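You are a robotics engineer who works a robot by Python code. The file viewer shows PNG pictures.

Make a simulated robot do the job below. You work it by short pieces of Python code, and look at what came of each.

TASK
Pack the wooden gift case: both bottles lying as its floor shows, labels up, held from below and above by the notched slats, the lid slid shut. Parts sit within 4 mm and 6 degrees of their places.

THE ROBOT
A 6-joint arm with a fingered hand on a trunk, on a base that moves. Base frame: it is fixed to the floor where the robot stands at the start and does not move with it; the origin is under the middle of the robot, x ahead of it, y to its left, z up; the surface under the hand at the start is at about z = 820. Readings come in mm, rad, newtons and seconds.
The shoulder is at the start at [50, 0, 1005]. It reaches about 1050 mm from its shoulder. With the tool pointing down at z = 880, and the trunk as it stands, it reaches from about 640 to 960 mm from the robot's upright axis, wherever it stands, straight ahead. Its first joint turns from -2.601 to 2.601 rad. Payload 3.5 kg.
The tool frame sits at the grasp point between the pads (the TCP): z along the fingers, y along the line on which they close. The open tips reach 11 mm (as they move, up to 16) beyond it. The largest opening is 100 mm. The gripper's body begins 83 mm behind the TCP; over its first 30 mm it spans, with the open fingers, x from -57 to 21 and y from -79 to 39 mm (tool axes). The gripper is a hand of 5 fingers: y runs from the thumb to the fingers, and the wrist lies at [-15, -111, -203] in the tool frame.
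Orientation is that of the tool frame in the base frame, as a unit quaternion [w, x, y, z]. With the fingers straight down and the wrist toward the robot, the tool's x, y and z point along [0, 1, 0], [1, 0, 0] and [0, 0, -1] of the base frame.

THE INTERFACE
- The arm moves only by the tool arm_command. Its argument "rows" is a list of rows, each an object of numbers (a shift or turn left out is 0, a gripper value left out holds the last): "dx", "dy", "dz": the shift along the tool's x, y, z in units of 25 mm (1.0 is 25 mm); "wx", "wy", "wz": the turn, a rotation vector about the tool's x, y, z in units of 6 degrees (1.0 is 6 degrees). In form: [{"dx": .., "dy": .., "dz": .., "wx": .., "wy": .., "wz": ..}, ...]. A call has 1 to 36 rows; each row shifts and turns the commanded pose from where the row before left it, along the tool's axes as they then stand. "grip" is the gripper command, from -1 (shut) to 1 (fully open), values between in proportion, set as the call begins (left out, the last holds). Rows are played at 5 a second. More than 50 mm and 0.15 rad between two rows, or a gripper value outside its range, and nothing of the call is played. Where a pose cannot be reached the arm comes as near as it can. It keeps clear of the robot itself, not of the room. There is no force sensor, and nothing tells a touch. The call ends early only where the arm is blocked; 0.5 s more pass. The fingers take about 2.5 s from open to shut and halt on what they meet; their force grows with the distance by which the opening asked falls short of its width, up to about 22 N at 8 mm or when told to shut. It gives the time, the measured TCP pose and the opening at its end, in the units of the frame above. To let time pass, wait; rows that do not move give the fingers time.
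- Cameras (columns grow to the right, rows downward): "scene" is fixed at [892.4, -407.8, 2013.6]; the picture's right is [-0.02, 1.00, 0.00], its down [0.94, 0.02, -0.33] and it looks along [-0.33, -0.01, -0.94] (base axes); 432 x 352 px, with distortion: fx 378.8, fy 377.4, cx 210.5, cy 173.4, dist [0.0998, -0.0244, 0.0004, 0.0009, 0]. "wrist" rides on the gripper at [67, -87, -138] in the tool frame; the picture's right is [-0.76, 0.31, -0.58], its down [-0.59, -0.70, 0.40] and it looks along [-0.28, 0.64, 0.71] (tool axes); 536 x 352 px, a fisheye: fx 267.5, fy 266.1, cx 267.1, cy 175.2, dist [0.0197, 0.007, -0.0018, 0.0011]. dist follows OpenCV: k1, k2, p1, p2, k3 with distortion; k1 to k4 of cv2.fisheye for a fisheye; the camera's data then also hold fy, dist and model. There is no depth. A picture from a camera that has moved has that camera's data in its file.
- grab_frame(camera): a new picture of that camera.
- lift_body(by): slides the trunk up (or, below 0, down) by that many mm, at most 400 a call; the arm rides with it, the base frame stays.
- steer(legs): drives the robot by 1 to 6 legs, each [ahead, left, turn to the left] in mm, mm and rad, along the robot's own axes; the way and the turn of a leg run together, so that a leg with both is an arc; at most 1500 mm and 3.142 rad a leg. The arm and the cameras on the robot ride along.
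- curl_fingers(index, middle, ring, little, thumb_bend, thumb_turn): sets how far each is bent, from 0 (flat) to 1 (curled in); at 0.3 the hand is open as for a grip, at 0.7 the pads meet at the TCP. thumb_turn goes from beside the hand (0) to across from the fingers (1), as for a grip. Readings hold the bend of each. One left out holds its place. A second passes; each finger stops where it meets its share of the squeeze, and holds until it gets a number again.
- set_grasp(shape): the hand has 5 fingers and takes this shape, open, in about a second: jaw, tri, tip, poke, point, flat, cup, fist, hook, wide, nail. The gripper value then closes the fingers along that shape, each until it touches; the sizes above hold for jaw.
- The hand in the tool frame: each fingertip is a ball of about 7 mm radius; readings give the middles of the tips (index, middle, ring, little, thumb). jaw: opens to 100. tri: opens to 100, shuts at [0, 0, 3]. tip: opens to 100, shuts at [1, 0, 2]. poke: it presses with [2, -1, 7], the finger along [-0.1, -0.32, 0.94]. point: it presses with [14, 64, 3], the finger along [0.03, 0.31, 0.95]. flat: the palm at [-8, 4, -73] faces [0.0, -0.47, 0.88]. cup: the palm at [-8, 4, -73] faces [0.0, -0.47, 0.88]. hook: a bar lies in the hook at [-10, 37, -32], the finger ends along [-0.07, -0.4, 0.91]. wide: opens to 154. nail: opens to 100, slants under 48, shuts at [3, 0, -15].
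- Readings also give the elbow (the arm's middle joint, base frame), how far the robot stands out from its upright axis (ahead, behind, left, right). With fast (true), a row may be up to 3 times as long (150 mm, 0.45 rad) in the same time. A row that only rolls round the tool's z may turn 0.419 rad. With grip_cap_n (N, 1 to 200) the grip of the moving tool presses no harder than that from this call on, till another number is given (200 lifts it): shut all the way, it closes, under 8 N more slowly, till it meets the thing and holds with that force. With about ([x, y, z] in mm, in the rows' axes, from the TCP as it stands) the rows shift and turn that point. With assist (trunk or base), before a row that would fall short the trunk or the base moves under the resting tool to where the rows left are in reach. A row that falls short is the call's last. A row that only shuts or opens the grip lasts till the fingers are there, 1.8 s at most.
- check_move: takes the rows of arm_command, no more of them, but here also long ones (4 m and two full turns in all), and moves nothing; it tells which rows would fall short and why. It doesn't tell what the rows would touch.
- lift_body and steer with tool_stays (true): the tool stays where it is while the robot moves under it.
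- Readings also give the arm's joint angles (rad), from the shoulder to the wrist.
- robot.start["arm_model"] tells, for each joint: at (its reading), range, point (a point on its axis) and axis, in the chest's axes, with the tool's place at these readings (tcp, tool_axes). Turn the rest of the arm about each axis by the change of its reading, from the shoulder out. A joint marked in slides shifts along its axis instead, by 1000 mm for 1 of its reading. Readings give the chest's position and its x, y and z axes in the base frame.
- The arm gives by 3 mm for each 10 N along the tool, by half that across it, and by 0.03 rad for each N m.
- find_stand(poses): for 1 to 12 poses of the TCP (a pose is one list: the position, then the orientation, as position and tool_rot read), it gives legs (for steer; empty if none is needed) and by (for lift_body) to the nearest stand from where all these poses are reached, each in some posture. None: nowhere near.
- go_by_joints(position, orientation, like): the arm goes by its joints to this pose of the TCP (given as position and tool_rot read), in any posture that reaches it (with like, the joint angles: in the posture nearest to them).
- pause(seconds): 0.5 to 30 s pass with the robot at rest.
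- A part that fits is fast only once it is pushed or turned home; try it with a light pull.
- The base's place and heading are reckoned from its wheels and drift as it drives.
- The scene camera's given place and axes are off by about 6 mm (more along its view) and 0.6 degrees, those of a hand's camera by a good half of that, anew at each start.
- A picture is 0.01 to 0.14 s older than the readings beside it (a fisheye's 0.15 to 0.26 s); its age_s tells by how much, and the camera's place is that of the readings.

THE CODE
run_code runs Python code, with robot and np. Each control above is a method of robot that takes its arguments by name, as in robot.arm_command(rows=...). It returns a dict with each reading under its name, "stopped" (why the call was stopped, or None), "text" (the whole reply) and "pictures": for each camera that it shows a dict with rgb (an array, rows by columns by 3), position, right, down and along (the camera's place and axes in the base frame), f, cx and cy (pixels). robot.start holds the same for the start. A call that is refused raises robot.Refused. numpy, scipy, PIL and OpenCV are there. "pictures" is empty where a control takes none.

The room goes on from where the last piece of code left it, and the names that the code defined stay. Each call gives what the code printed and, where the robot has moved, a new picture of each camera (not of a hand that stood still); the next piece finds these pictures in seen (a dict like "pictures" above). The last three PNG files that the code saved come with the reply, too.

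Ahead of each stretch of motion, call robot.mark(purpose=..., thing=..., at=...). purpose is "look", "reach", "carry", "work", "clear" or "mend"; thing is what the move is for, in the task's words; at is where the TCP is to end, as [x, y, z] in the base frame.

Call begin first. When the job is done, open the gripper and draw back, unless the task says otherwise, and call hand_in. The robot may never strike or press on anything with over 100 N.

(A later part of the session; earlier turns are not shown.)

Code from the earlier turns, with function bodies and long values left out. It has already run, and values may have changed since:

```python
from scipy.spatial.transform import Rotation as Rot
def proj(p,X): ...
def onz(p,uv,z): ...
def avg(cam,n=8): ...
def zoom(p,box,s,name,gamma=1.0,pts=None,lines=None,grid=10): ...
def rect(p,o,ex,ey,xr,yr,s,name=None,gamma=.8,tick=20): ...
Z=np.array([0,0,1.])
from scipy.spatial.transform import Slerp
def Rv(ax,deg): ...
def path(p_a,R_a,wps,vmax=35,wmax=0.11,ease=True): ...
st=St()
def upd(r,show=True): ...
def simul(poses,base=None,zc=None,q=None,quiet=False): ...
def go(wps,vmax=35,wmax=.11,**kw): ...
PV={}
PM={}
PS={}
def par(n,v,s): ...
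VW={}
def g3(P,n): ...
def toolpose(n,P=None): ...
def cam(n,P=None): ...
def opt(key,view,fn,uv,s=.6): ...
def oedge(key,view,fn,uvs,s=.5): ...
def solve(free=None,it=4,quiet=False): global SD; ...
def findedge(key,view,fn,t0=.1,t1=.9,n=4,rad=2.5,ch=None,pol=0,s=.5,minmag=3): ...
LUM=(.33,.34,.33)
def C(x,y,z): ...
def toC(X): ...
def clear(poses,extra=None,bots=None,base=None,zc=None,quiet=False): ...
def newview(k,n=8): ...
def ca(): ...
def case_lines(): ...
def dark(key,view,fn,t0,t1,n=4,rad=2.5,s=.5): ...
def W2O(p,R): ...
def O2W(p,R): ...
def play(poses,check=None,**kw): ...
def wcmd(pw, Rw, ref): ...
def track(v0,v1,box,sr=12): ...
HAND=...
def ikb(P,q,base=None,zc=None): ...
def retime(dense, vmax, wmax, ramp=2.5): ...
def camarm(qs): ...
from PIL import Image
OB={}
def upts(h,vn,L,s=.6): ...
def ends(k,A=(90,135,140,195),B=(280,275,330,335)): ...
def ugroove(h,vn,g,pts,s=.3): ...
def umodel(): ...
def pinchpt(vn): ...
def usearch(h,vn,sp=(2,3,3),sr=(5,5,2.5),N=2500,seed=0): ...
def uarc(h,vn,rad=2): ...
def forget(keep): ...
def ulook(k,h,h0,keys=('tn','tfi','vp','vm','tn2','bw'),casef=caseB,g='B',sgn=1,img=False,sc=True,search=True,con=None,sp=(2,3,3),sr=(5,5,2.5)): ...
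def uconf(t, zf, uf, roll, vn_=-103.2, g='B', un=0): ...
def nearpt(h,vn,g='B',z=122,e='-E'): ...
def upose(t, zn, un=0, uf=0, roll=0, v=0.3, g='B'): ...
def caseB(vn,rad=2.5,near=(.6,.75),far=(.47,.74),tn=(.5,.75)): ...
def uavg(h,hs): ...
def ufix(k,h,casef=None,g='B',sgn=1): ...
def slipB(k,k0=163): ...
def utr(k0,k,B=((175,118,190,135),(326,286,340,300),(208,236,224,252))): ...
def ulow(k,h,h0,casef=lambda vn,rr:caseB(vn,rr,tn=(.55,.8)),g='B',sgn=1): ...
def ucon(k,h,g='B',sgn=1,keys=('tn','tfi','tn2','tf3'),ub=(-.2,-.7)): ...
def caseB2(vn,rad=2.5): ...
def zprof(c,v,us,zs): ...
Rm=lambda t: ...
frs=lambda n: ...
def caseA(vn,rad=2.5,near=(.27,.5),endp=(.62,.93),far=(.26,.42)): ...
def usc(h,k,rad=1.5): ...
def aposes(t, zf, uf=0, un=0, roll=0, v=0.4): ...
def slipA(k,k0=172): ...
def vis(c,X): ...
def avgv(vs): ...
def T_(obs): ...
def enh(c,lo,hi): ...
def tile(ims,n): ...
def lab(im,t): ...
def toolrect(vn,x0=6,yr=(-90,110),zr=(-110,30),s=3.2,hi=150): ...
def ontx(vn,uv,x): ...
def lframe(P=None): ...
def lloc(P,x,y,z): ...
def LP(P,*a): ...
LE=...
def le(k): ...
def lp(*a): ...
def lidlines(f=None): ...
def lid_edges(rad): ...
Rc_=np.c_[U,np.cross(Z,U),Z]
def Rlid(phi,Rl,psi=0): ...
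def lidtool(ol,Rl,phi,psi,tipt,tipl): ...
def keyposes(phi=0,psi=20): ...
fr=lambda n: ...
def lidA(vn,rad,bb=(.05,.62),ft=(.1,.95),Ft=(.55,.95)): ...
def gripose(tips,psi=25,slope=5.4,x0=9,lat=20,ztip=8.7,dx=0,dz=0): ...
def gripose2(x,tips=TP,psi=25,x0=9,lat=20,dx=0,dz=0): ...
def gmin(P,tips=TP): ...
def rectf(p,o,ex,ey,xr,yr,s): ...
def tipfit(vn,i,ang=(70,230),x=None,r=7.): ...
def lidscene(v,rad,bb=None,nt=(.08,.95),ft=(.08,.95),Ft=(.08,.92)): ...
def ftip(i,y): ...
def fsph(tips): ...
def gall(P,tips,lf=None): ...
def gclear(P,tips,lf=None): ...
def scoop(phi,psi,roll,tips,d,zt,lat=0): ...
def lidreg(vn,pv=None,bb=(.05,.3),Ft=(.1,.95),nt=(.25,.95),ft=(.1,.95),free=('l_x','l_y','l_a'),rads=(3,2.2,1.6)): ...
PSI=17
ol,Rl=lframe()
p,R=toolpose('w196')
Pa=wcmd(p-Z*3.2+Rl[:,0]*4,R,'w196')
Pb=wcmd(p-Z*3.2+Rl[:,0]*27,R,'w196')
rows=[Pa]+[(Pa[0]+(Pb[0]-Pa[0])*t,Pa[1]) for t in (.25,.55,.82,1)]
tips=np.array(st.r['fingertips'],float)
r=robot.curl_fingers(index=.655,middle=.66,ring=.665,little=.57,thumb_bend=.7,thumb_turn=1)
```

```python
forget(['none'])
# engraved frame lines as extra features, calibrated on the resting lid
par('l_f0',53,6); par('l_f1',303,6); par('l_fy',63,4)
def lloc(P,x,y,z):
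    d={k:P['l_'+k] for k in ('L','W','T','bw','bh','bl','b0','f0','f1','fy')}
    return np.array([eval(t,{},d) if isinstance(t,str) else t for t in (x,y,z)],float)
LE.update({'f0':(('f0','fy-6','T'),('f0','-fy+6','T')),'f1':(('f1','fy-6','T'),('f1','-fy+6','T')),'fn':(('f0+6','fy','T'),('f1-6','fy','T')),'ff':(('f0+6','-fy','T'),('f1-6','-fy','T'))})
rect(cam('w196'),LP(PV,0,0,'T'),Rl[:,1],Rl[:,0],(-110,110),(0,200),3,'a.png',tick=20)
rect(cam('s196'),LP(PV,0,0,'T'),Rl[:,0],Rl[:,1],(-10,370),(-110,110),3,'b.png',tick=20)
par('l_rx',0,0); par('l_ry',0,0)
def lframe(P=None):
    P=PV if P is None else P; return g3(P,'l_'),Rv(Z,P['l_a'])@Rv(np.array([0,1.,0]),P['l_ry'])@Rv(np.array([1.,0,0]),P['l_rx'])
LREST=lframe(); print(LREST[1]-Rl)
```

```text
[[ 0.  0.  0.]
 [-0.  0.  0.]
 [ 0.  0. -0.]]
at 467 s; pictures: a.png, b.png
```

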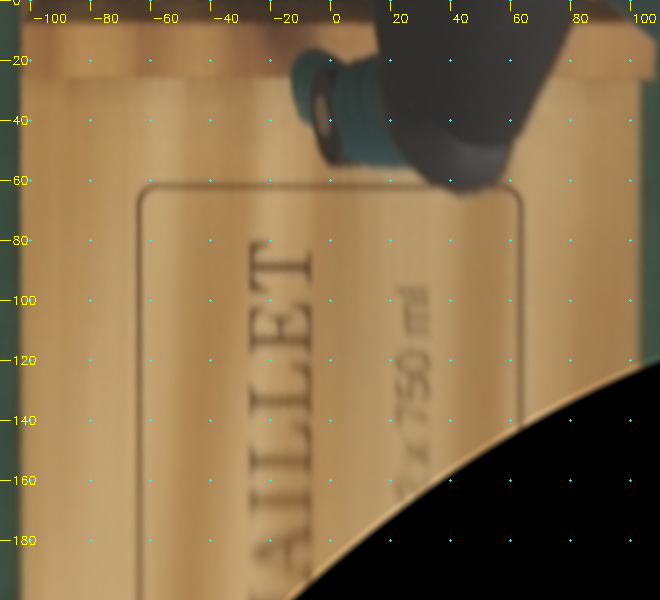

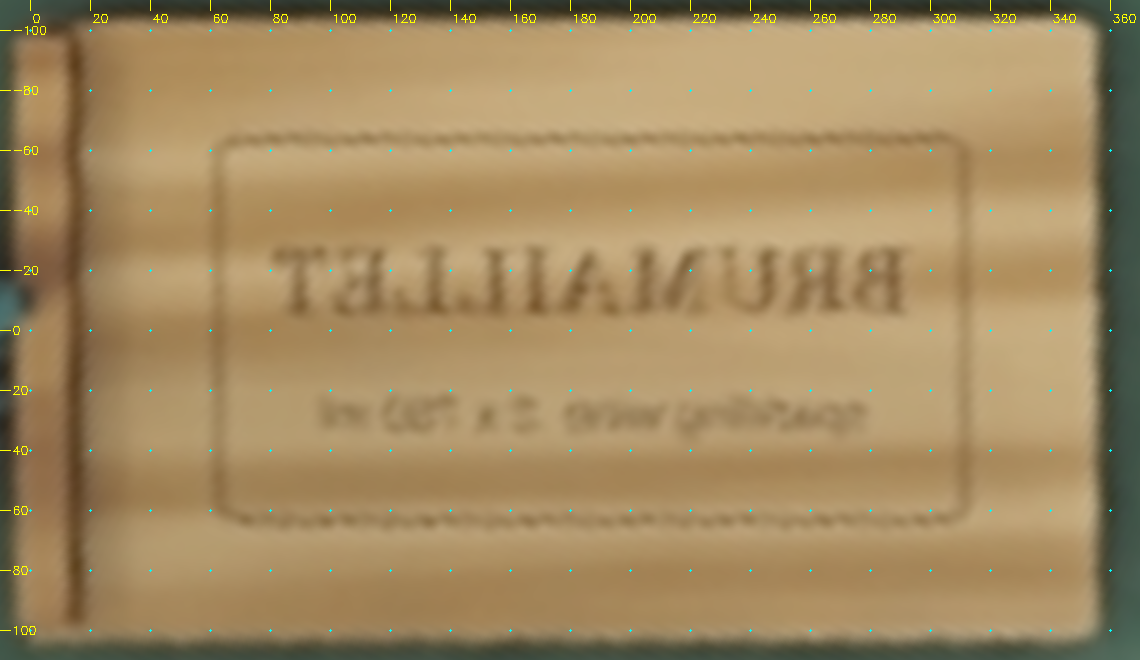

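```python
for k,v in (('f0',62.3),('f1',311.7),('fy',63.5)): par('l_'+k,v,0)
LK=('l_x','l_y','l_z','l_a','l_rx','l_ry')
def setlid(o_,R_,s=(8,4)):
    a,ry,rx=Rot.from_matrix(R_).as_euler('ZYX',degrees=True)
    for k,v in zip(LK,(*o_,a,rx,ry)): par(k,v,s[0] if k in LK[:3] else s[1])
def woodat(c,X):
    q=proj(c,X); H_,W_=c['rgb'].shape[:2]; ok=(q[:,0]>4)&(q[:,0]<W_-5)&(q[:,1]>4)&(q[:,1]<H_-5)
    px=c['rgb'][np.clip(q[:,1].round().astype(int),0,H_-1),np.clip(q[:,0].round().astype(int),0,W_-1)].astype(float)
    return ok&(px[:,0]>1.12*px[:,1])&(px[:,1]>1.15*px[:,2])&(px[:,0]>55)
INW={'nt':(0,-1),'ft':(0,1),'Ft':(-1,0),'bb':(1,0),'f0':(1,0),'f1':(-1,0),'fn':(0,-1),'ff':(0,1)}
def lidobs(vn,rad,keys=('nt','ft','Ft','bb','f0','f1','fn','ff'),rng={}):
    c=cam(vn); o_,R_=lframe(); n={}
    for k in keys:
        A,B=le(k)(PV); t0,t1=rng.get(k,(.09,.97) if k in('nt','ft') else (.04,.96)); m=10 if k in('nt','ft','fn','ff') else 7; ts=np.linspace(t0,t1,m+1); uv=[]
        for a,b in zip(ts[:-1],ts[1:]):
            X=A+np.outer([a,(a+b)/2,b],B-A); d=R_[:,:2]@np.array(INW[k],float); dist=np.linalg.norm(X[1]-c['position']); off=max(5,dist/c['f']*(rad+2))
            off=min(off,9) if k=='bb' else off*(2 if k in('Ft','f1','f0') and vn[0]=='w' else 1)
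            if not woodat(c,X+d*off).all(): continue
            if k[0]=='f' and k!='ft':
                if not woodat(c,X-d*off).all(): continue
                uv+=dark('tmpk',vn,le(k),a,b,1,rad=rad)
            else: uv+=findedge('tmpk',vn,le(k),a,b,1,rad=rad,ch=LUM if k=='bb' and vn[0]=='w' else (1,-.7,0))
        OB.pop('tmpk',None); OB.pop('L'+vn+k,None)
        if uv: oedge('L'+vn+k,vn,le(k),uv,.5)
        n[k]=len(uv)
    return list(n.values())
def lidfit(k,rads=(5,3.5,2.2,1.6),wk=None,sk=None,wr={},sr={},img=True,viewfree=False,box=(90,110,420,352)):
    vn,sn='w%d'%k,'s%d'%k; kw={} if wk is None else {'keys':wk}; ks={'keys':('nt','ft','Ft','f0','f1','fn','ff')} if sk is None else {'keys':sk}
    for rad in rads:
        n=lidobs(vn,rad,rng=wr,**kw),lidobs(sn,min(rad,2.5),rng=sr,**ks)
        solve(lambda n:n in LK or (viewfree and n.startswith(vn)),it=2,quiet=rad>2)
    lrep(vn); print(n)
    if img:
        a=zoom(enh(cam(vn),0,190),box,3,'a.png',.8,lines=lidlines(),grid=50); q=proj(cam(sn),LP(PV,178,0,0))[0].astype(int)
        b=zoom(enh(cam(sn),0,230),(q[0]-85,q[1]-85,q[0]+85,q[1]+85),4,'a.png',.8,lines=lidlines(),grid=50); Image.fromarray(tile([a,b],2)).save('a.png')
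def lrep(vn):
    o_,R_=lframe(); print('back',toC(o_).round(1),'front near/far',toC(LP(PV,'L','W',0)).round(1),toC(LP(PV,'L','-W',0)).round(1),'yaw,pitch,roll',round(PV['l_a']-ca()-90,2),round(PV['l_ry'],2),round(PV['l_rx'],2))
    p,R=toolpose(vn); X=(p+np.array(VW[vn]['r']['fingertips'])@R.T-o_)@R_; print('tips in lid',X.round(1).tolist()); d=R.T@R_[:,0]; print('beta',np.degrees(np.arctan2(d[1],d[2])).round(1),'psi',np.degrees(np.arcsin(-d[0])).round(1))
forget(['none']); setlid(LREST[0]+Z*6.5,Rv(LREST[1][:,1],1.4)@LREST[1])
for a in 'xyz': PV['w199t'+a]=PV['w198t'+a]
lidfit(199)
```

```text
rms 0.25 worst [('Lw199bb', np.float64(0.5)), ('Lw199fn', np.float64(0.4)), ('Ls199f0', np.float64(0.4)), ('Ls199ft', np.float64(0.3)), ('Ls199f1', np.float64(0.3)), ('Ls199nt', np.float64(0.2))]
back [-202.5  276.4   30.5] front near/far [156.1 184.6  20.3] [149.5 391.   19.9] yaw,pitch,roll -1.83 1.68 0.11
tips in lid [[12.2, -13.6, -12.4], [18.9, 3.5, -9.7], [22.0, 19.2, -9.3], [9.0, 39.3, -18.9], [25.9, -9.2, 11.7]]
beta -27.6 psi 16.8
([2, 8, 0, 3, 4, 0, 2, 7], [10, 10, 7, 7, 7, 10, 10])
at 467 s; pictures: a.png
```

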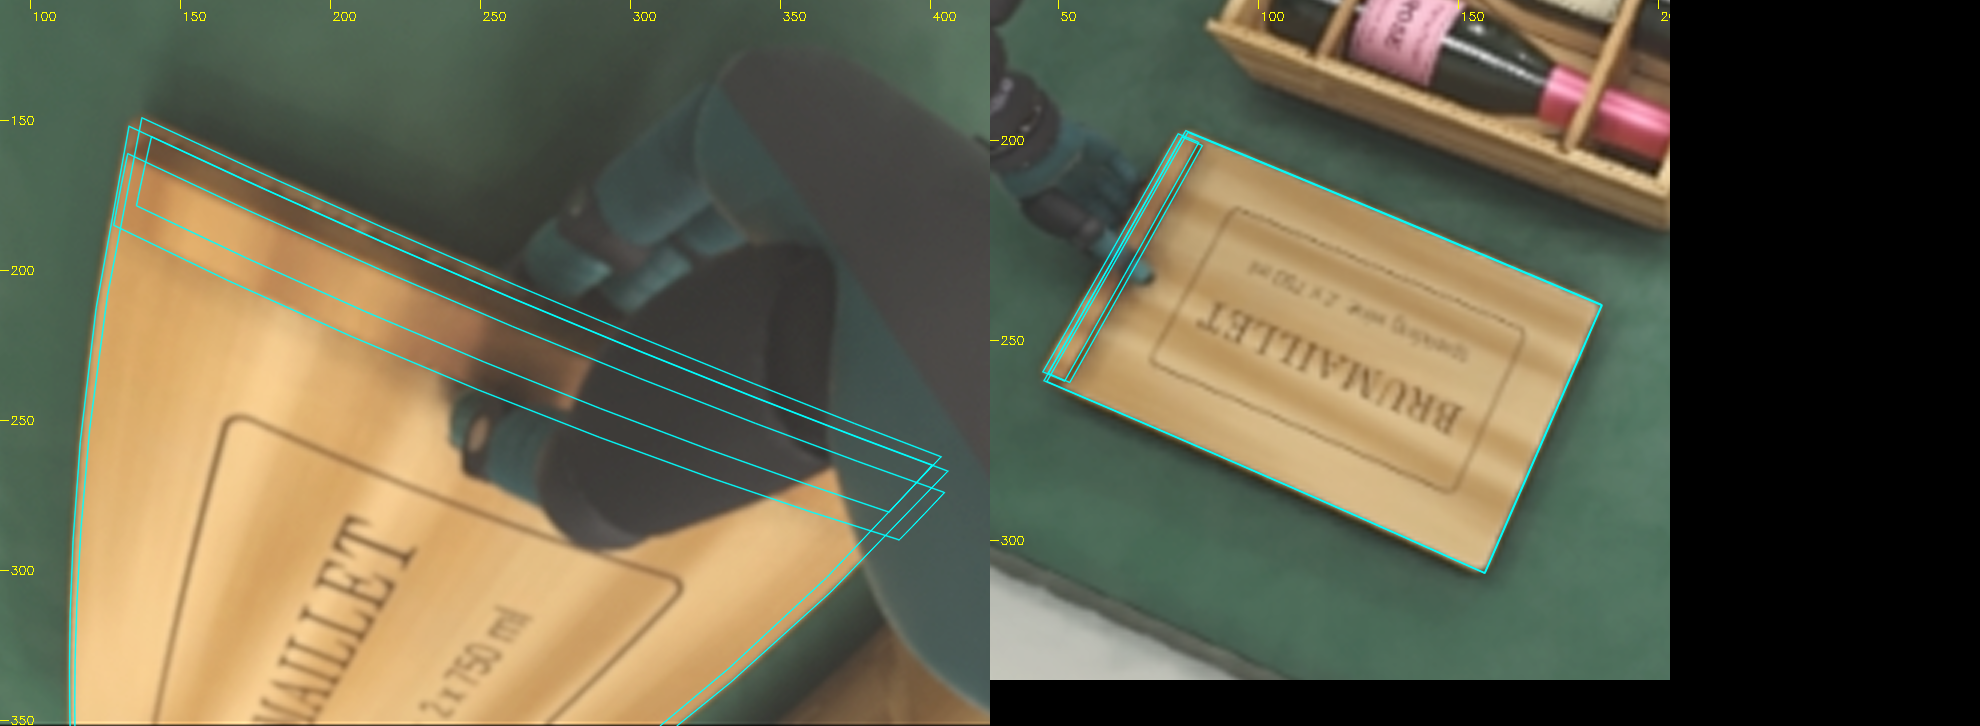

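```python
TH=np.array([0,-9.3,3.5]); TF=np.array(st.r['fingertips'],float)
p0,R0=toolpose('w199'); th0=p0+R0@TH; Rflat=Rv(Z,PV['l_a'])
R1=Rlid(-4,Rflat,PSI); sl=Slerp([0,1],Rot.from_matrix([R0,R1]))
dense=[]
for t in np.linspace(0,1,60):
    R=sl(t).as_matrix(); th=th0+Z*38*(1-(1-t)**1.3)+Rflat[:,0]*3*t; dense.append((th-R@TH,R))
print([gall(P,TF)[2].min().round(1) for P in dense[::8]+dense[-1:]])
rows=retime([wcmd(*P,'w199') for P in dense],10,.065); qs=simul(rows)
robot.mark(purpose='carry',thing='lid',at=[float(x) for x in wcmd(*lidtool(C(-535,0,112),Rc_,-10,PSI,TH,(25,-9,12)),'w199')[0]])
r=play(rows,check=True); newview(200)
for a in 'xyz': PV['w200t'+a]=PM['w200t'+a]+PV['w199t'+a]-PM['w199t'+a]
p,R=toolpose('w200'); th=p+R@TH; ang=np.degrees(np.arcsin((th[2]-12-LREST[0][2])/275)); Rn=Rflat@Rv(np.array([0,1.,0]),ang)
forget(['none']); setlid(th-Rn@[25.9,-9.2,11.7],Rn); lidfit(200)
```

```text
[np.float64(4.9), np.float64(7.9), np.float64(10.6), np.float64(13.2), np.float64(15.6), np.float64(17.8), np.float64(19.6), np.float64(20.7), np.float64(20.7)]
n 12 min margins [1.49 0.62 9.   0.12 1.81 0.78 1.27] min|q6| 1.16 end q [ 1.08  1.28  0.    0.3   1.05 -1.23  1.44] max step [0.01 0.01 0.   0.   0.07 0.01 0.03]
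t 470.1 stopped None pos [ 706.6 -815.7  892. ] err [-0.2  -1.43  0.96] rot err deg [ 0.12 -0.23 -0.07] gap 12.1
 q [1.07, 1.283, 0.0, 0.302, 1.054, -1.223, 1.442] chest [-159.4, -710.2, 1209.4] base [-158.4, -708.5, 0.668]
 tips [[6.0, 12.9, 3.5], [-10.0, 13.4, 4.3], [-26.5, 13.6, 0.7], [-42.6, 27.2, -12.5], [-0.5, -13.0, 4.7]] bend [0.66, 0.64, 0.65, 0.56, 0.69, 1.0]
rms 0.87 worst [('Lw200fn', np.float64(1.8)), ('Lw200ft', np.float64(1.5)), ('Lw200nt', np.float64(1.5)), ('Lw200f1', np.float64(1.3)), ('Lw200ff', np.float64(1.1)), ('Ls200f0', np.float64(0.8))]
back [-206.4  272.    72.8] front near/far [151.4 194.7  16.3] [135.2 400.5  10.2] yaw,pitch,roll -4.19 9.64 1.71
tips in lid [[33.9, -18.5, -8.3], [38.8, -3.3, -8.4], [39.6, 13.6, -9.3], [34.5, 31.7, -25.5], [30.5, -11.3, 17.2]]
beta 14.3 psi 14.5
([3, 5, 0, 2, 0, 1, 2, 10], [10, 10, 7, 7, 7, 10, 10])
at 470 s; pictures: scene, wrist, a.png
```

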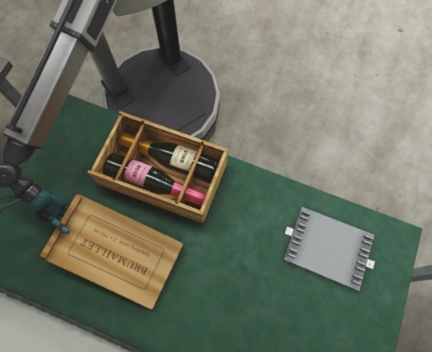

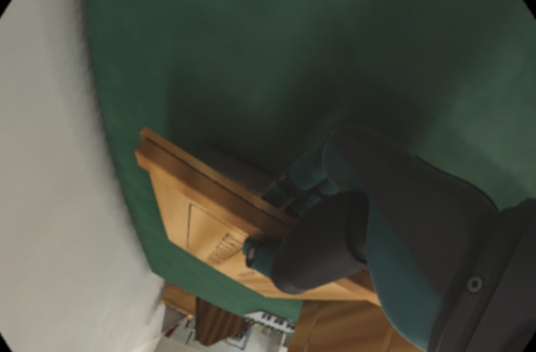

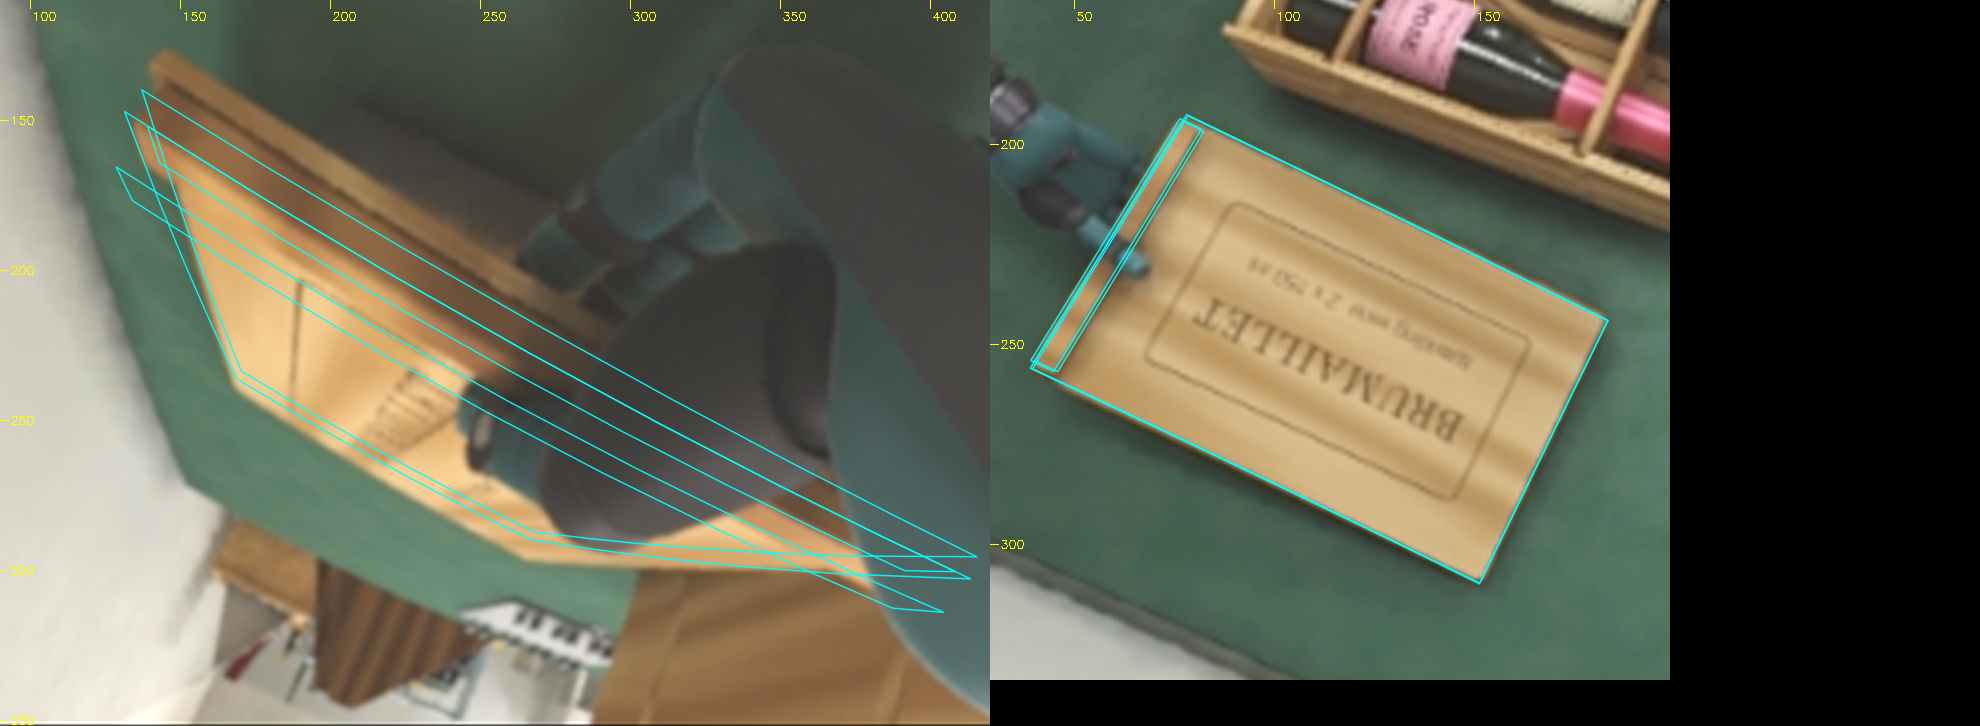

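```python
forget(['none'])
opt('a1','w200',lp('L','-W','T'),(168,240),1.); opt('a2','w200',lp(0,'-W',0),(144.5,126),1.); opt('a3','w200',lp('L','W','T'),(266,297),1.); opt('a4','w200',lp('f0','-fy','T'),(190,202),1.5)
for k in LK: PS[k]=30
lidobs('s200',2,('nt','ft','Ft','f0','f1','fn','ff')); solve(lambda n:n in LK); 
for k in ('a1','a2','a3','a4'): OB.pop(k)
lidfit(200,rads=(3,2.2,1.6))
```

```text
rms 0.28 worst [('a3', np.float64(0.9)), ('Ls200f0', np.float64(0.4)), ('a1', np.float64(0.4)), ('Ls200Ft', np.float64(0.3)), ('Ls200nt', np.float64(0.3)), ('Ls200fn', np.float64(0.2))]
rms 0.39 worst [('Lw200bb', np.float64(1.2)), ('Lw200f0', np.float64(0.7)), ('Lw200nt', np.float64(0.5)), ('Ls200Ft', np.float64(0.5)), ('Ls200ft', np.float64(0.4)), ('Lw200fn', np.float64(0.4))]
back [-207.4  274.    66.4] front near/far [152.1 193.2  29.2] [137.6 398.7  15.5] yaw,pitch,roll -3.56 7.12 3.84
tips in lid [[33.4, -16.8, -2.8], [38.4, -1.6, -3.7], [39.4, 15.2, -5.2], [33.8, 32.9, -21.8], [31.1, -8.6, 22.5]]
beta 11.7 psi 15.2
([9, 10, 7, 3, 2, 0, 1, 10], [10, 10, 7, 7, 7, 10, 10])
at 470 s; pictures: a.png
```

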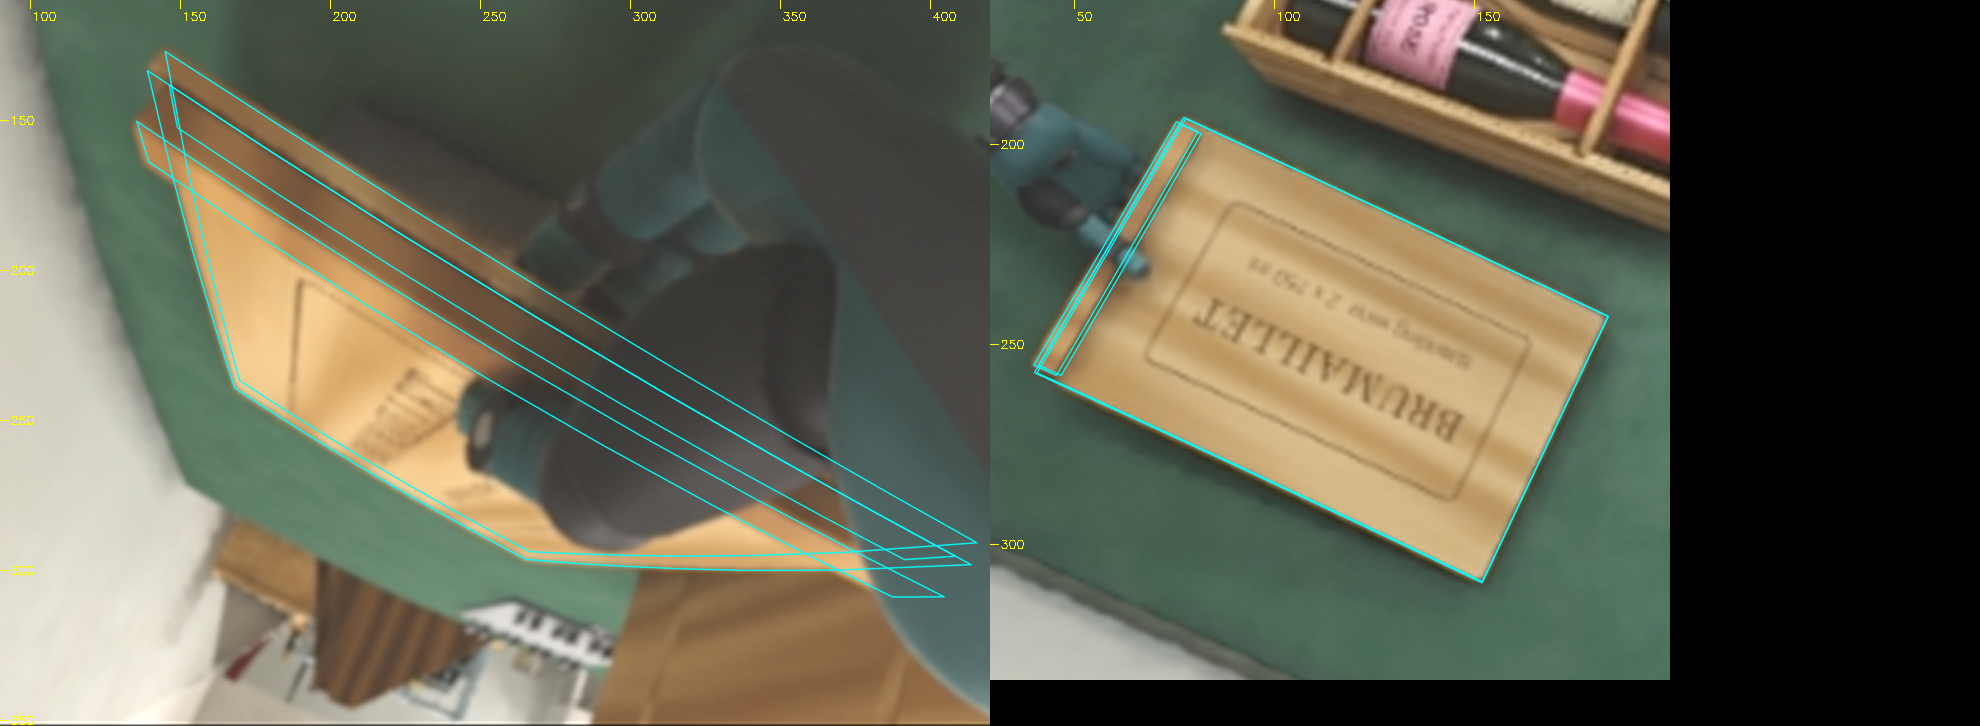

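```python
for a in 'xyz': PS['w200t'+a]=3; PS['w200w'+a]=.3
lidfit(200,rads=(2.2,1.6),viewfree=True,img=False); print(g3(PV,'w200t'),g3(PV,'w200w'),{k:round(SD[k],2) for k in LK})
vn='w200'; p,R=toolpose(vn)
zoom(enh(cam(vn),0,150),(120,115,310,310),5.5,'a.png',.8,lines=lidlines(),grid=20,pts=p+np.array(st.r['fingertips'])@R.T)
zoom(enh(cam('s200'),0,200),(20,185,100,270),12,'b.png',.8,grid=10,pts=p+np.array(st.r['fingertips'])@R.T)
print(toC(onz(cam(vn),np.array([[207,142.],[262,170]]),PV['zt'])).round(0))
```

```text
rms 0.28 worst [('Lw200f0', np.float64(1.1)), ('Lw200bb', np.float64(0.7)), ('Lw200fn', np.float64(0.4)), ('Ls200f0', np.float64(0.4)), ('Ls200Ft', np.float64(0.3)), ('Lw200ft', np.float64(0.3))]
back [-207.8  274.4   65.3] front near/far [151.7 193.5  28.6] [137.3 399.   15.1] yaw,pitch,roll -3.56 7.03 3.76
tips in lid [[32.2, -16.7, -2.6], [37.3, -1.5, -3.4], [38.3, 15.3, -4.9], [32.7, 32.9, -21.5], [30.0, -8.5, 22.8]]
beta 11.6 psi 15.3
([9, 9, 5, 3, 2, 0, 1, 10], [10, 10, 7, 7, 7, 10, 10])
[-0.24 -0.58 -1.49] [-0.01 -0.04 -0.1 ] {'l_x': np.float64(0.57), 'l_y': np.float64(0.53), 'l_z': np.float64(1.86), 'l_a': np.float64(0.15), 'l_rx': np.float64(0.33), 'l_ry': np.float64(0.3)}
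[[-151.  358.    0.]
 [-150.  303.    0.]]
at 470 s; pictures: a.png, b.png
```

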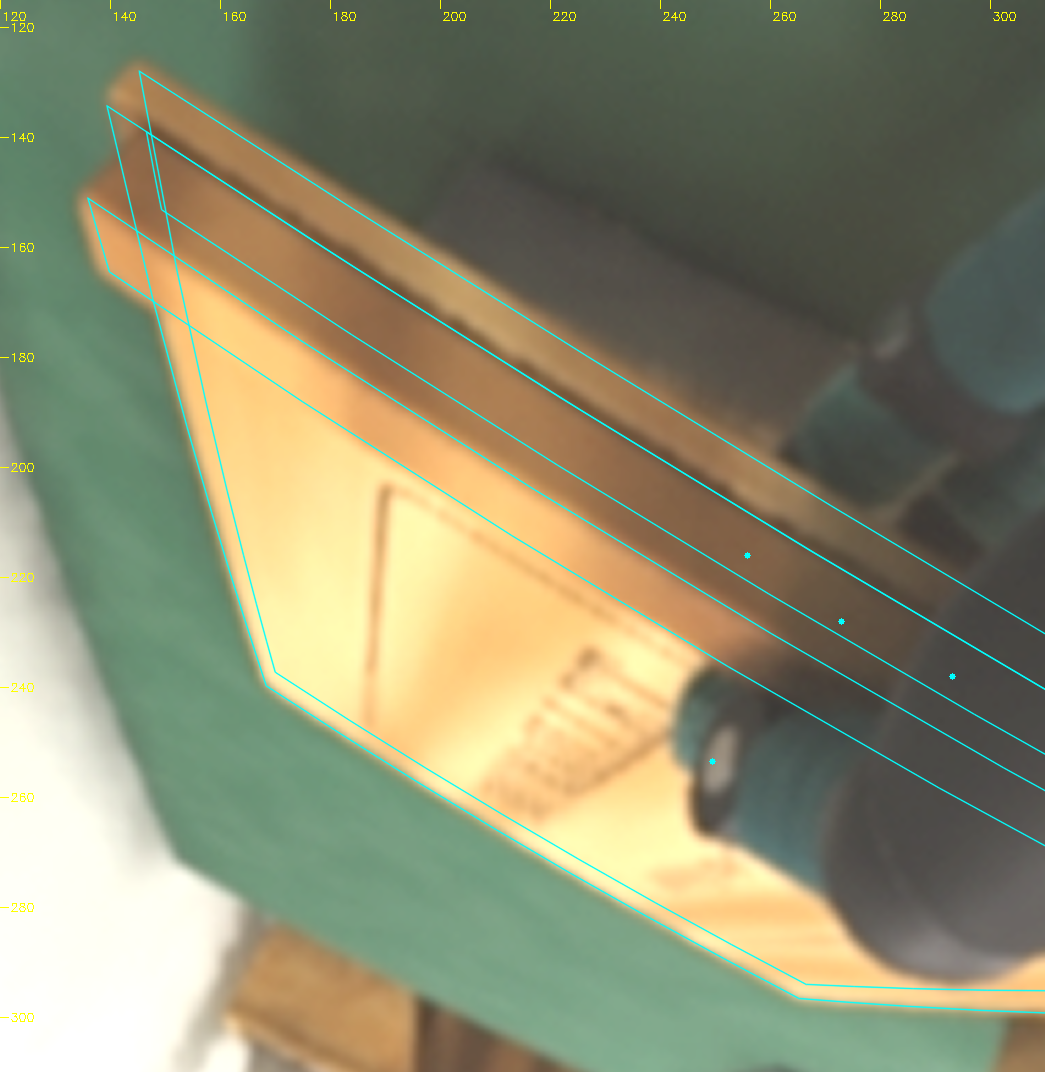

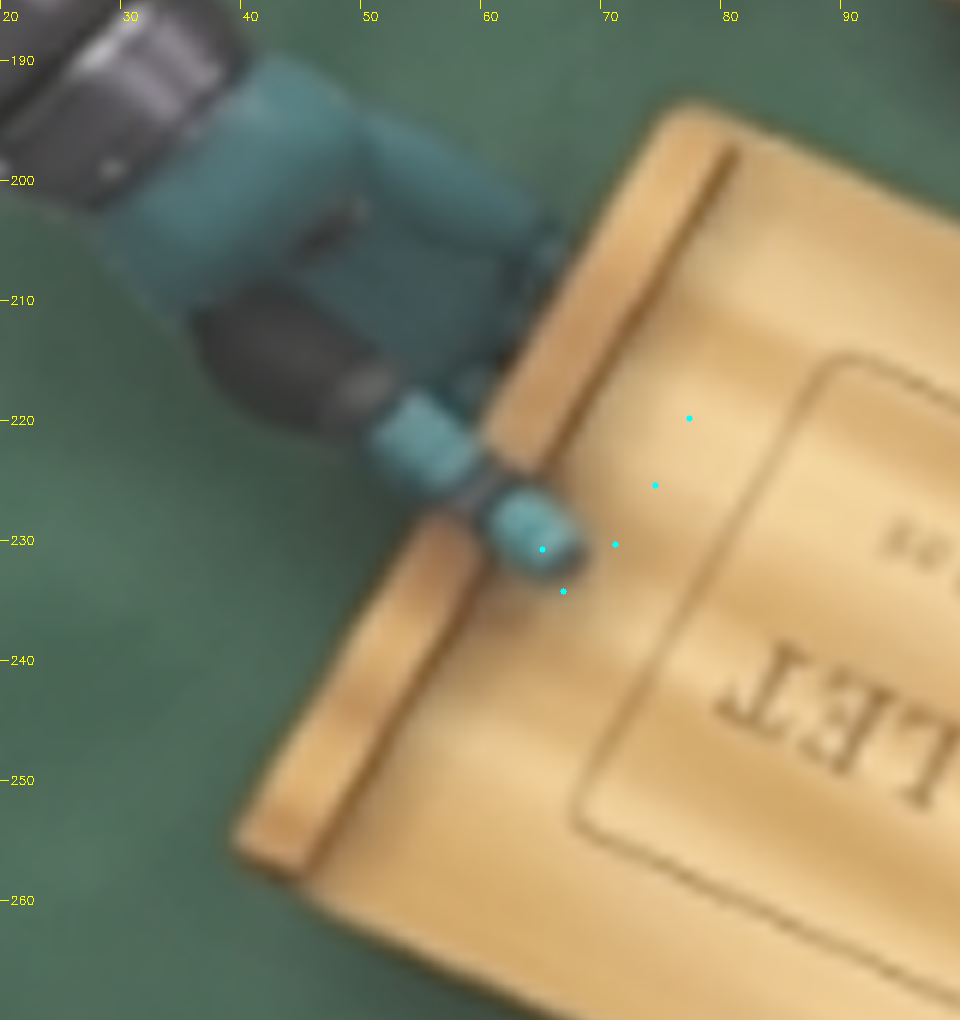

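```python
def inhand_l(vn): p,R=toolpose(vn); o_,R_=lframe(); return (R.T@(o_-p),R.T@R_)
def Rcase(yaw=0,pitch=0,roll=0): return Rv(Z,ca()+90+yaw)@Rv(np.array([0,1.,0]),pitch)@Rv(np.array([1.,0,0]),roll)
def tool4(o_,R_,H): R=R_@H[1].T; return o_-R@H[0],R
def predict(vn,H,pv=None,s=(8,4)):
    if pv:
        for a in 'xyz': PV[vn+'t'+a]=PM[vn+'t'+a]+np.clip(PV[pv+'t'+a]-PM[pv+'t'+a],-1,1)
    p,R=toolpose(vn); forget(['none']); setlid(p+R@H[0],R@H[1],s)
def hdiff(H0,H1): 
    d=H0[1].T@H1[1]; print('in-hand change: shift',(H0[1].T@(H1[0]-H0[0])).round(1),'roll,pitch,yaw',np.degrees(Rot.from_matrix(d).as_rotvec()).round(2))
H200=inhand_l('w200')
PA=tool4(C(-232,270,118),Rcase(-2,4,1),H200)
for nm,P in (('A',PA),('B',tool4(C(-330,200,170),Rcase(0,2),H200)),('D',tool4(C(-548,0,150),Rcase(0,4),H200)),('lev',tool4(C(-520,0,112),Rcase(0,0),H200)),('mid',tool4(C(-400,0,112),Rcase(0,0),H200)),('end',tool4(C(-255,0,112),Rcase(0,0),H200))):
    print(nm,ikb(W2O(*P),st.r['joint angles']))
r=go([wcmd(*PA,'w200')],vmax=14,wmax=.04,check=False); newview(201); predict('w201',H200,'w200'); lidfit(201); H201=inhand_l('w201'); hdiff(H200,H201)
```

```text
A [ 1.12  1.33  0.    0.29  1.1  -1.31  1.4 ]
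B [ 1.28  1.38  0.    0.24  1.11 -1.5   1.34]
D [ 1.71  1.34  0.    0.18  0.96 -1.82  1.09]
lev [ 1.68  1.26  0.    0.18  1.01 -1.8   1.06]
mid [ 1.51  1.22  0.    0.11  1.08 -1.64  1.11]
end [ 1.26  1.18  0.    0.06  1.16 -1.41  1.18]
t 472.0 stopped None pos [ 694.5 -836.3  943.4] err [ 0.26 -0.73 -2.28] rot err deg [ 0.13 -0.18 -0.16] gap 6.5
 q [1.11, 1.332, 0.0, 0.293, 1.101, -1.3, 1.405] chest [-159.4, -710.2, 1209.4] base [-158.4, -708.5, 0.668]
 tips [[6.1, 16.7, 3.7], [-10.1, 16.8, 5.9], [-27.1, 15.9, 1.1], [-42.6, 27.2, -12.5], [0.8, -3.2, 0.7]] bend [0.62, 0.61, 0.63, 0.56, 0.73, 1.0]
rms 0.82 worst [('Lw201ff', np.float64(2.0)), ('Lw201fn', np.float64(1.9)), ('Lw201ft', np.float64(1.4)), ('Lw201nt', np.float64(1.2)), ('Ls201f0', np.float64(1.0)), ('Ls201nt', np.float64(1.0))]
back [-232.7  271.5  115.6] front near/far [126.5 182.5 100.2] [118.2 388.8  99.4] yaw,pitch,roll -2.28 2.54 0.21
tips in lid [[35.0, -15.6, -6.1], [41.3, -0.5, -6.2], [41.0, 17.1, -6.6], [34.0, 34.7, -20.6], [30.2, -8.3, 12.8]]
beta 10.0 psi 15.0
([1, 3, 0, 0, 2, 0, 2, 2], [10, 10, 7, 7, 7, 10, 10])
in-hand change: shift [-2.  -1.3 -1.3] roll,pitch,yaw [-0.82 -1.51 -0.28]
at 472 s; pictures: scene, wrist, a.png
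```

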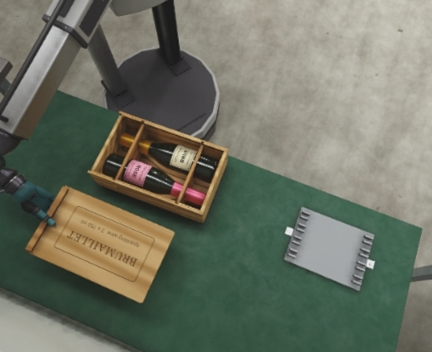

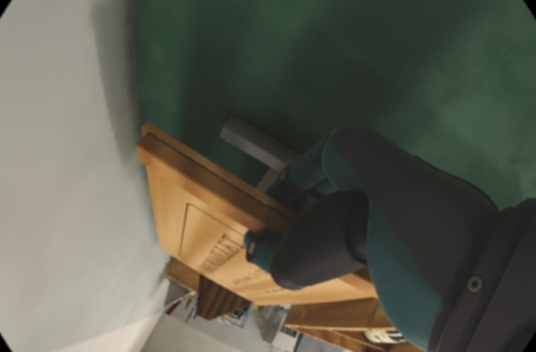

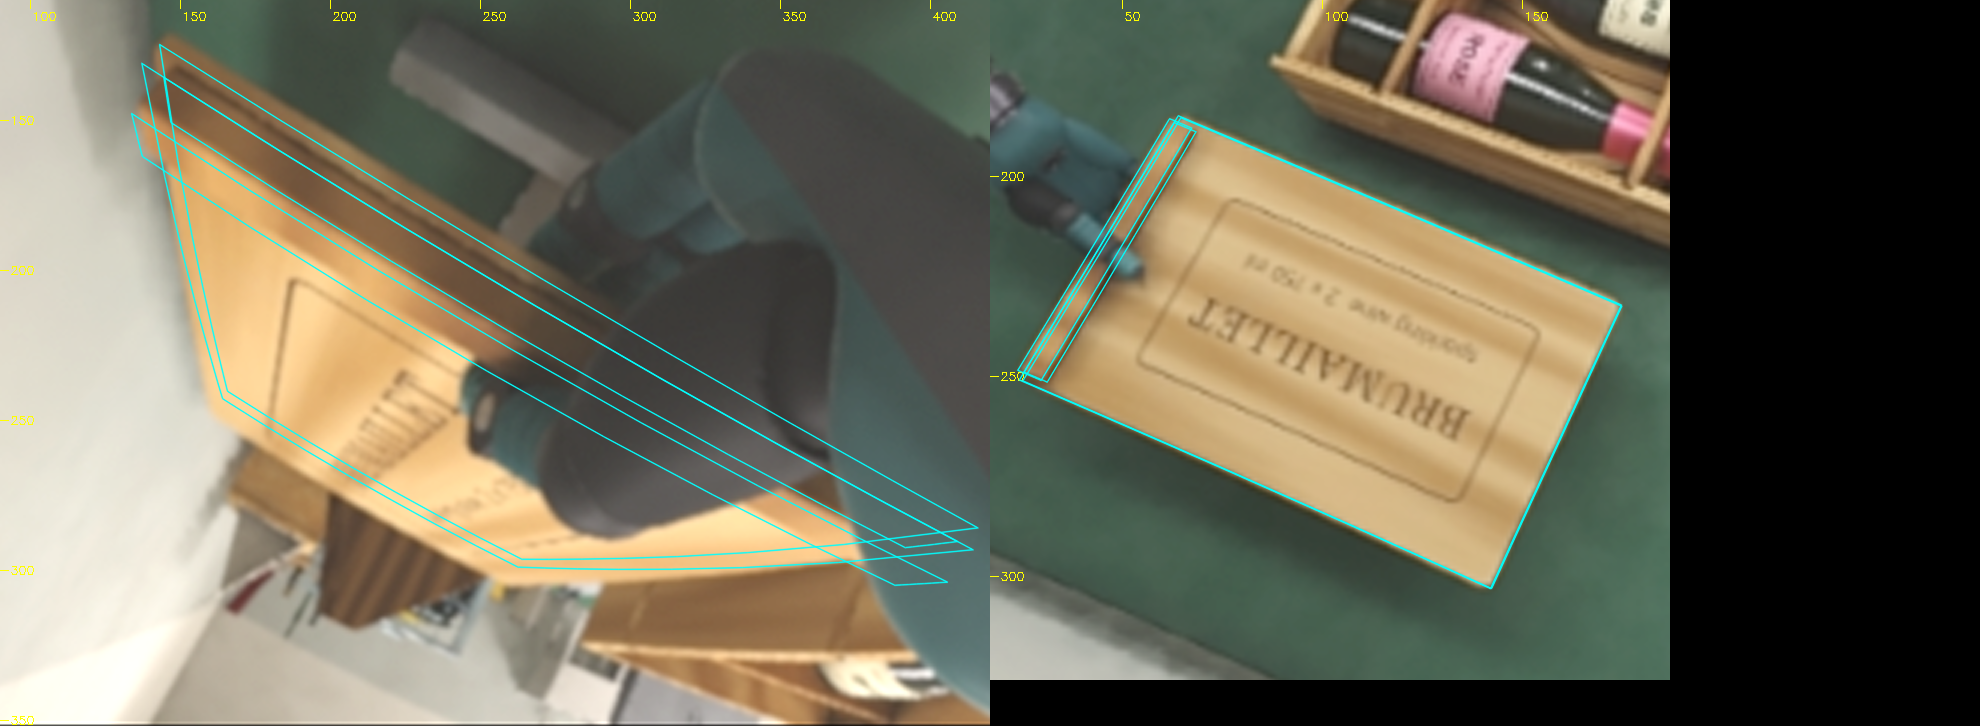

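```python
def lidpts(k,pts,**kw):
    vn='w%d'%k; forget(['none']); nm={'ff':('L','-W','T'),'fn':('L','W','T'),'bf':(0,'-W',0),'f0':('f0','-fy','T')}
    for a,uv in pts.items(): opt('a'+a,vn,lp(*nm[a]),uv,1.2)
    for k_ in LK: PS[k_]=30
    lidobs('s%d'%k,2,('nt','ft','Ft','f0','f1','fn','ff')); solve(lambda n:n in LK,quiet=True)
    for a in pts: OB.pop('a'+a)
    lidfit(k,rads=(3,2.2,1.6),**kw)
lidpts(201,{'ff':(161,250),'fn':(257,305),'bf':(146,121),'f0':(187,202)}); H201=inhand_l('w201'); hdiff(H200,H201)
for i in range(3):
    r=robot.pause(seconds=.5); upd(r,False); w=robot.grab_frame(camera='wrist'); VW['tmpw']=dict(VW['w201']); VW['tmpw']['rgb']=avg('wrist',4)['rgb']
    print(r['time'],r['fingertips'],track('w201','tmpw',(195,235,235,275),10),track('w201','tmpw',(135,118,160,160),10))
```

```text
rms 0.44 worst [('Lw201f1', np.float64(1.1)), ('Lw201f0', np.float64(1.0)), ('Lw201bb', np.float64(0.8)), ('Lw201ff', np.float64(0.7)), ('Ls201nt', np.float64(0.6)), ('Lw201fn', np.float64(0.5))]
back [-231.   271.4  112.7] front near/far [128.6 183.1 113.4] [120.  389.4 112. ] yaw,pitch,roll -2.38 0.01 0.4
tips in lid [[33.1, -15.7, -4.8], [39.4, -0.6, -5.2], [39.0, 17.1, -5.7], [31.3, 34.6, -19.4], [29.1, -8.4, 14.3]]
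beta 7.4 psi 14.8
([9, 10, 7, 3, 2, 1, 4, 10], [10, 10, 7, 7, 7, 10, 10])
in-hand change: shift [-0.1 -1.2 -4. ] roll,pitch,yaw [-0.63 -4.04 -0.35]
472.5 [[6.1, 16.7, 3.7], [-10.1, 16.8, 5.9], [-27.1, 15.9, 1.1], [-42.6, 27.2, -12.5], [0.8, -3.2, 0.7]] (0.25, 0.0, 1.0) (0.0, 0.0, 1.0)
473.0 [[6.1, 16.7, 3.7], [-10.1, 16.8, 5.9], [-27.1, 15.9, 1.1], [-42.6, 27.2, -12.5], [0.8, -3.2, 0.7]] (0.25, 0.0, 1.0) (0.0, 0.0, 1.0)
473.5 [[6.1, 16.7, 3.7], [-10.1, 16.8, 5.9], [-27.1, 15.9, 1.1], [-42.6, 27.2, -12.5], [0.8, -3.2, 0.7]] (0.25, 0.0, 1.0) (0.0, 0.0, 1.0)
at 473 s; pictures: scene, wrist, a.png
```

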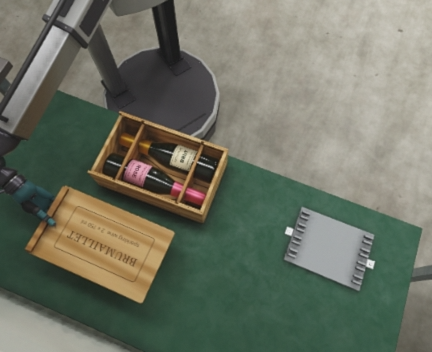

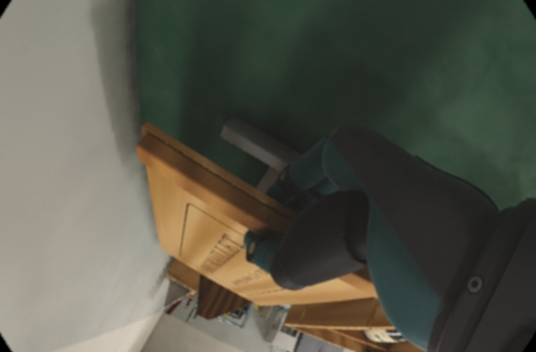

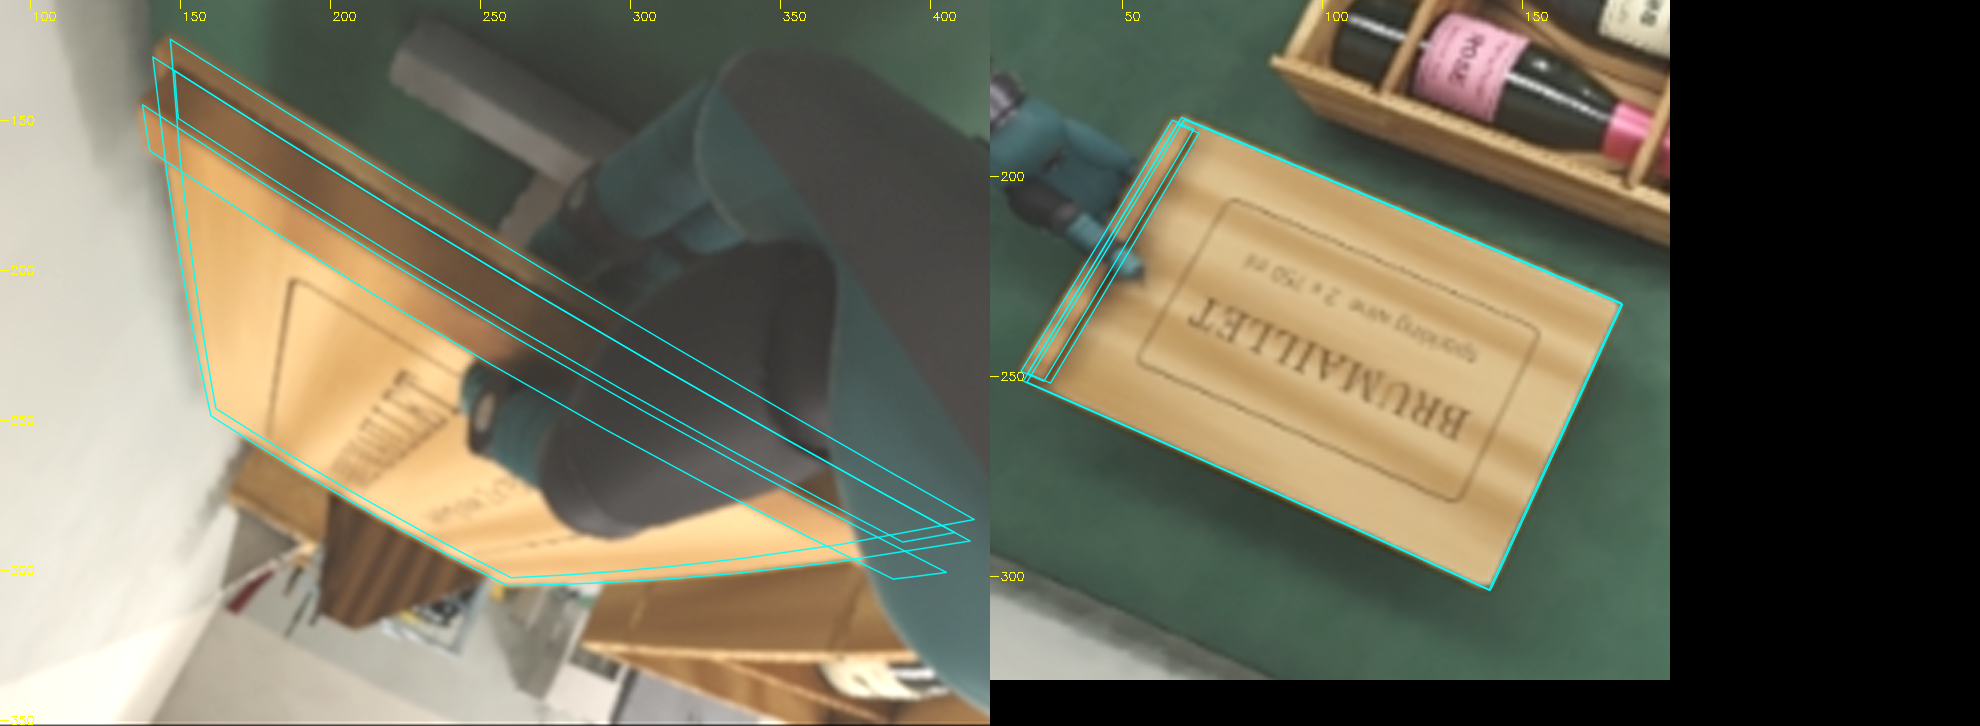

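```python
wps=[tool4(C(-275,255,158),Rcase(-1.5,0),H201),tool4(C(-370,175,172),Rcase(-1,0),H201),tool4(C(-490,55,165),Rcase(0,.8),H201),tool4(C(-553,0,142),Rcase(0,2),H201)]
cm=[wcmd(*P,'w201') for P in wps]
dense=path(st.cp,st.cR,cm,vmax=3,wmax=.01,ease=False); dense=[(st.cp,st.cR)]+dense
rows=retime(dense,24,.06,ramp=4); qs=simul(rows); print(camarm(qs).min())
g=np.array([[x,y,2.7] for x in np.linspace(0,355.6,12) for y in np.linspace(-103,103,7)]); EX=np.c_[H201[0]+g@H201[1].T,np.full(len(g),3)]
cl=clear([O2W(*P) for P in rows],EX,bots={})
wr=np.array([toC(O2W(*P)[0]+O2W(*P)[1]@HAND[0,:3]) for P in rows]); print(wr[::4].round(0))
if cl['held/case'][0]>10:
    r=play(rows,check=True); newview(202); predict('w202',H201); zoom(enh(cam('w202'),0,190),(90,110,420,352),4,'a.png',.8,lines=lidlines()+case_lines(),grid=50)
```

```text
n 23 min margins [0.86 0.67 9.   0.16 1.77 0.19 1.58] min|q6| 1.31 end q [ 1.71  1.35  0.    0.18  0.92 -1.82  1.08] max step [0.04 0.02 0.   0.01 0.02 0.03 0.03]
49.38139816819472
{'held/case': (9.8, 20, 77)}
[[-404.  199.  210.]
 [-451.  183.  253.]
 [-524.  124.  266.]
 [-591.   59.  266.]
 [-658.   -6.  262.]
 [-716.  -59.  246.]]
at 473 s; pictures: none, as the robot has not moved
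```

```python
wps=[tool4(C(-275,255,160),Rcase(-1.5,0),H201),tool4(C(-375,170,174),Rcase(-1,0),H201),tool4(C(-505,45,170),Rcase(0,.5),H201),tool4(C(-556,0,146),Rcase(0,2),H201)]
cm=[wcmd(*P,'w201') for P in wps]
dense=path(st.cp,st.cR,cm,vmax=3,wmax=.01,ease=False); dense=[(st.cp,st.cR)]+dense
rows=retime(dense,24,.06,ramp=4); qs=simul(rows)
cl=clear([O2W(*P) for P in rows],EX,bots={})
if cl['held/case'][0]>12:
    r=play(rows,check=True); newview(202); predict('w202',H201); zoom(enh(cam('w202'),0,190),(90,110,420,352),4,'a.png',.8,lines=lidlines()+case_lines(),grid=50)
```

```text
n 23 min margins [0.86 0.67 9.   0.16 1.77 0.18 1.58] min|q6| 1.31 end q [ 1.71  1.35  0.    0.18  0.92 -1.83  1.08] max step [0.04 0.02 0.   0.01 0.02 0.03 0.03]
{'held/case': (15.7, 21, 77)}
t 479.1 stopped None pos [  336.1 -1060.7   978.1] err [-0.29  1.69 -0.22] rot err deg [-0.12 -0.33 -0.16] gap 5.9
 q [1.7, 1.353, 0.0, 0.176, 0.927, -1.817, 1.084] chest [-160.9, -711.9, 1210.5] base [-158.4, -708.5, 0.668]
 tips [[6.1, 16.7, 3.7], [-10.1, 16.8, 5.9], [-27.1, 15.9, 1.1], [-42.6, 27.2, -12.5], [1.1, -3.6, 1.0]] bend [0.62, 0.61, 0.63, 0.56, 0.74, 1.0]
at 479 s; pictures: scene, wrist, a.png
```

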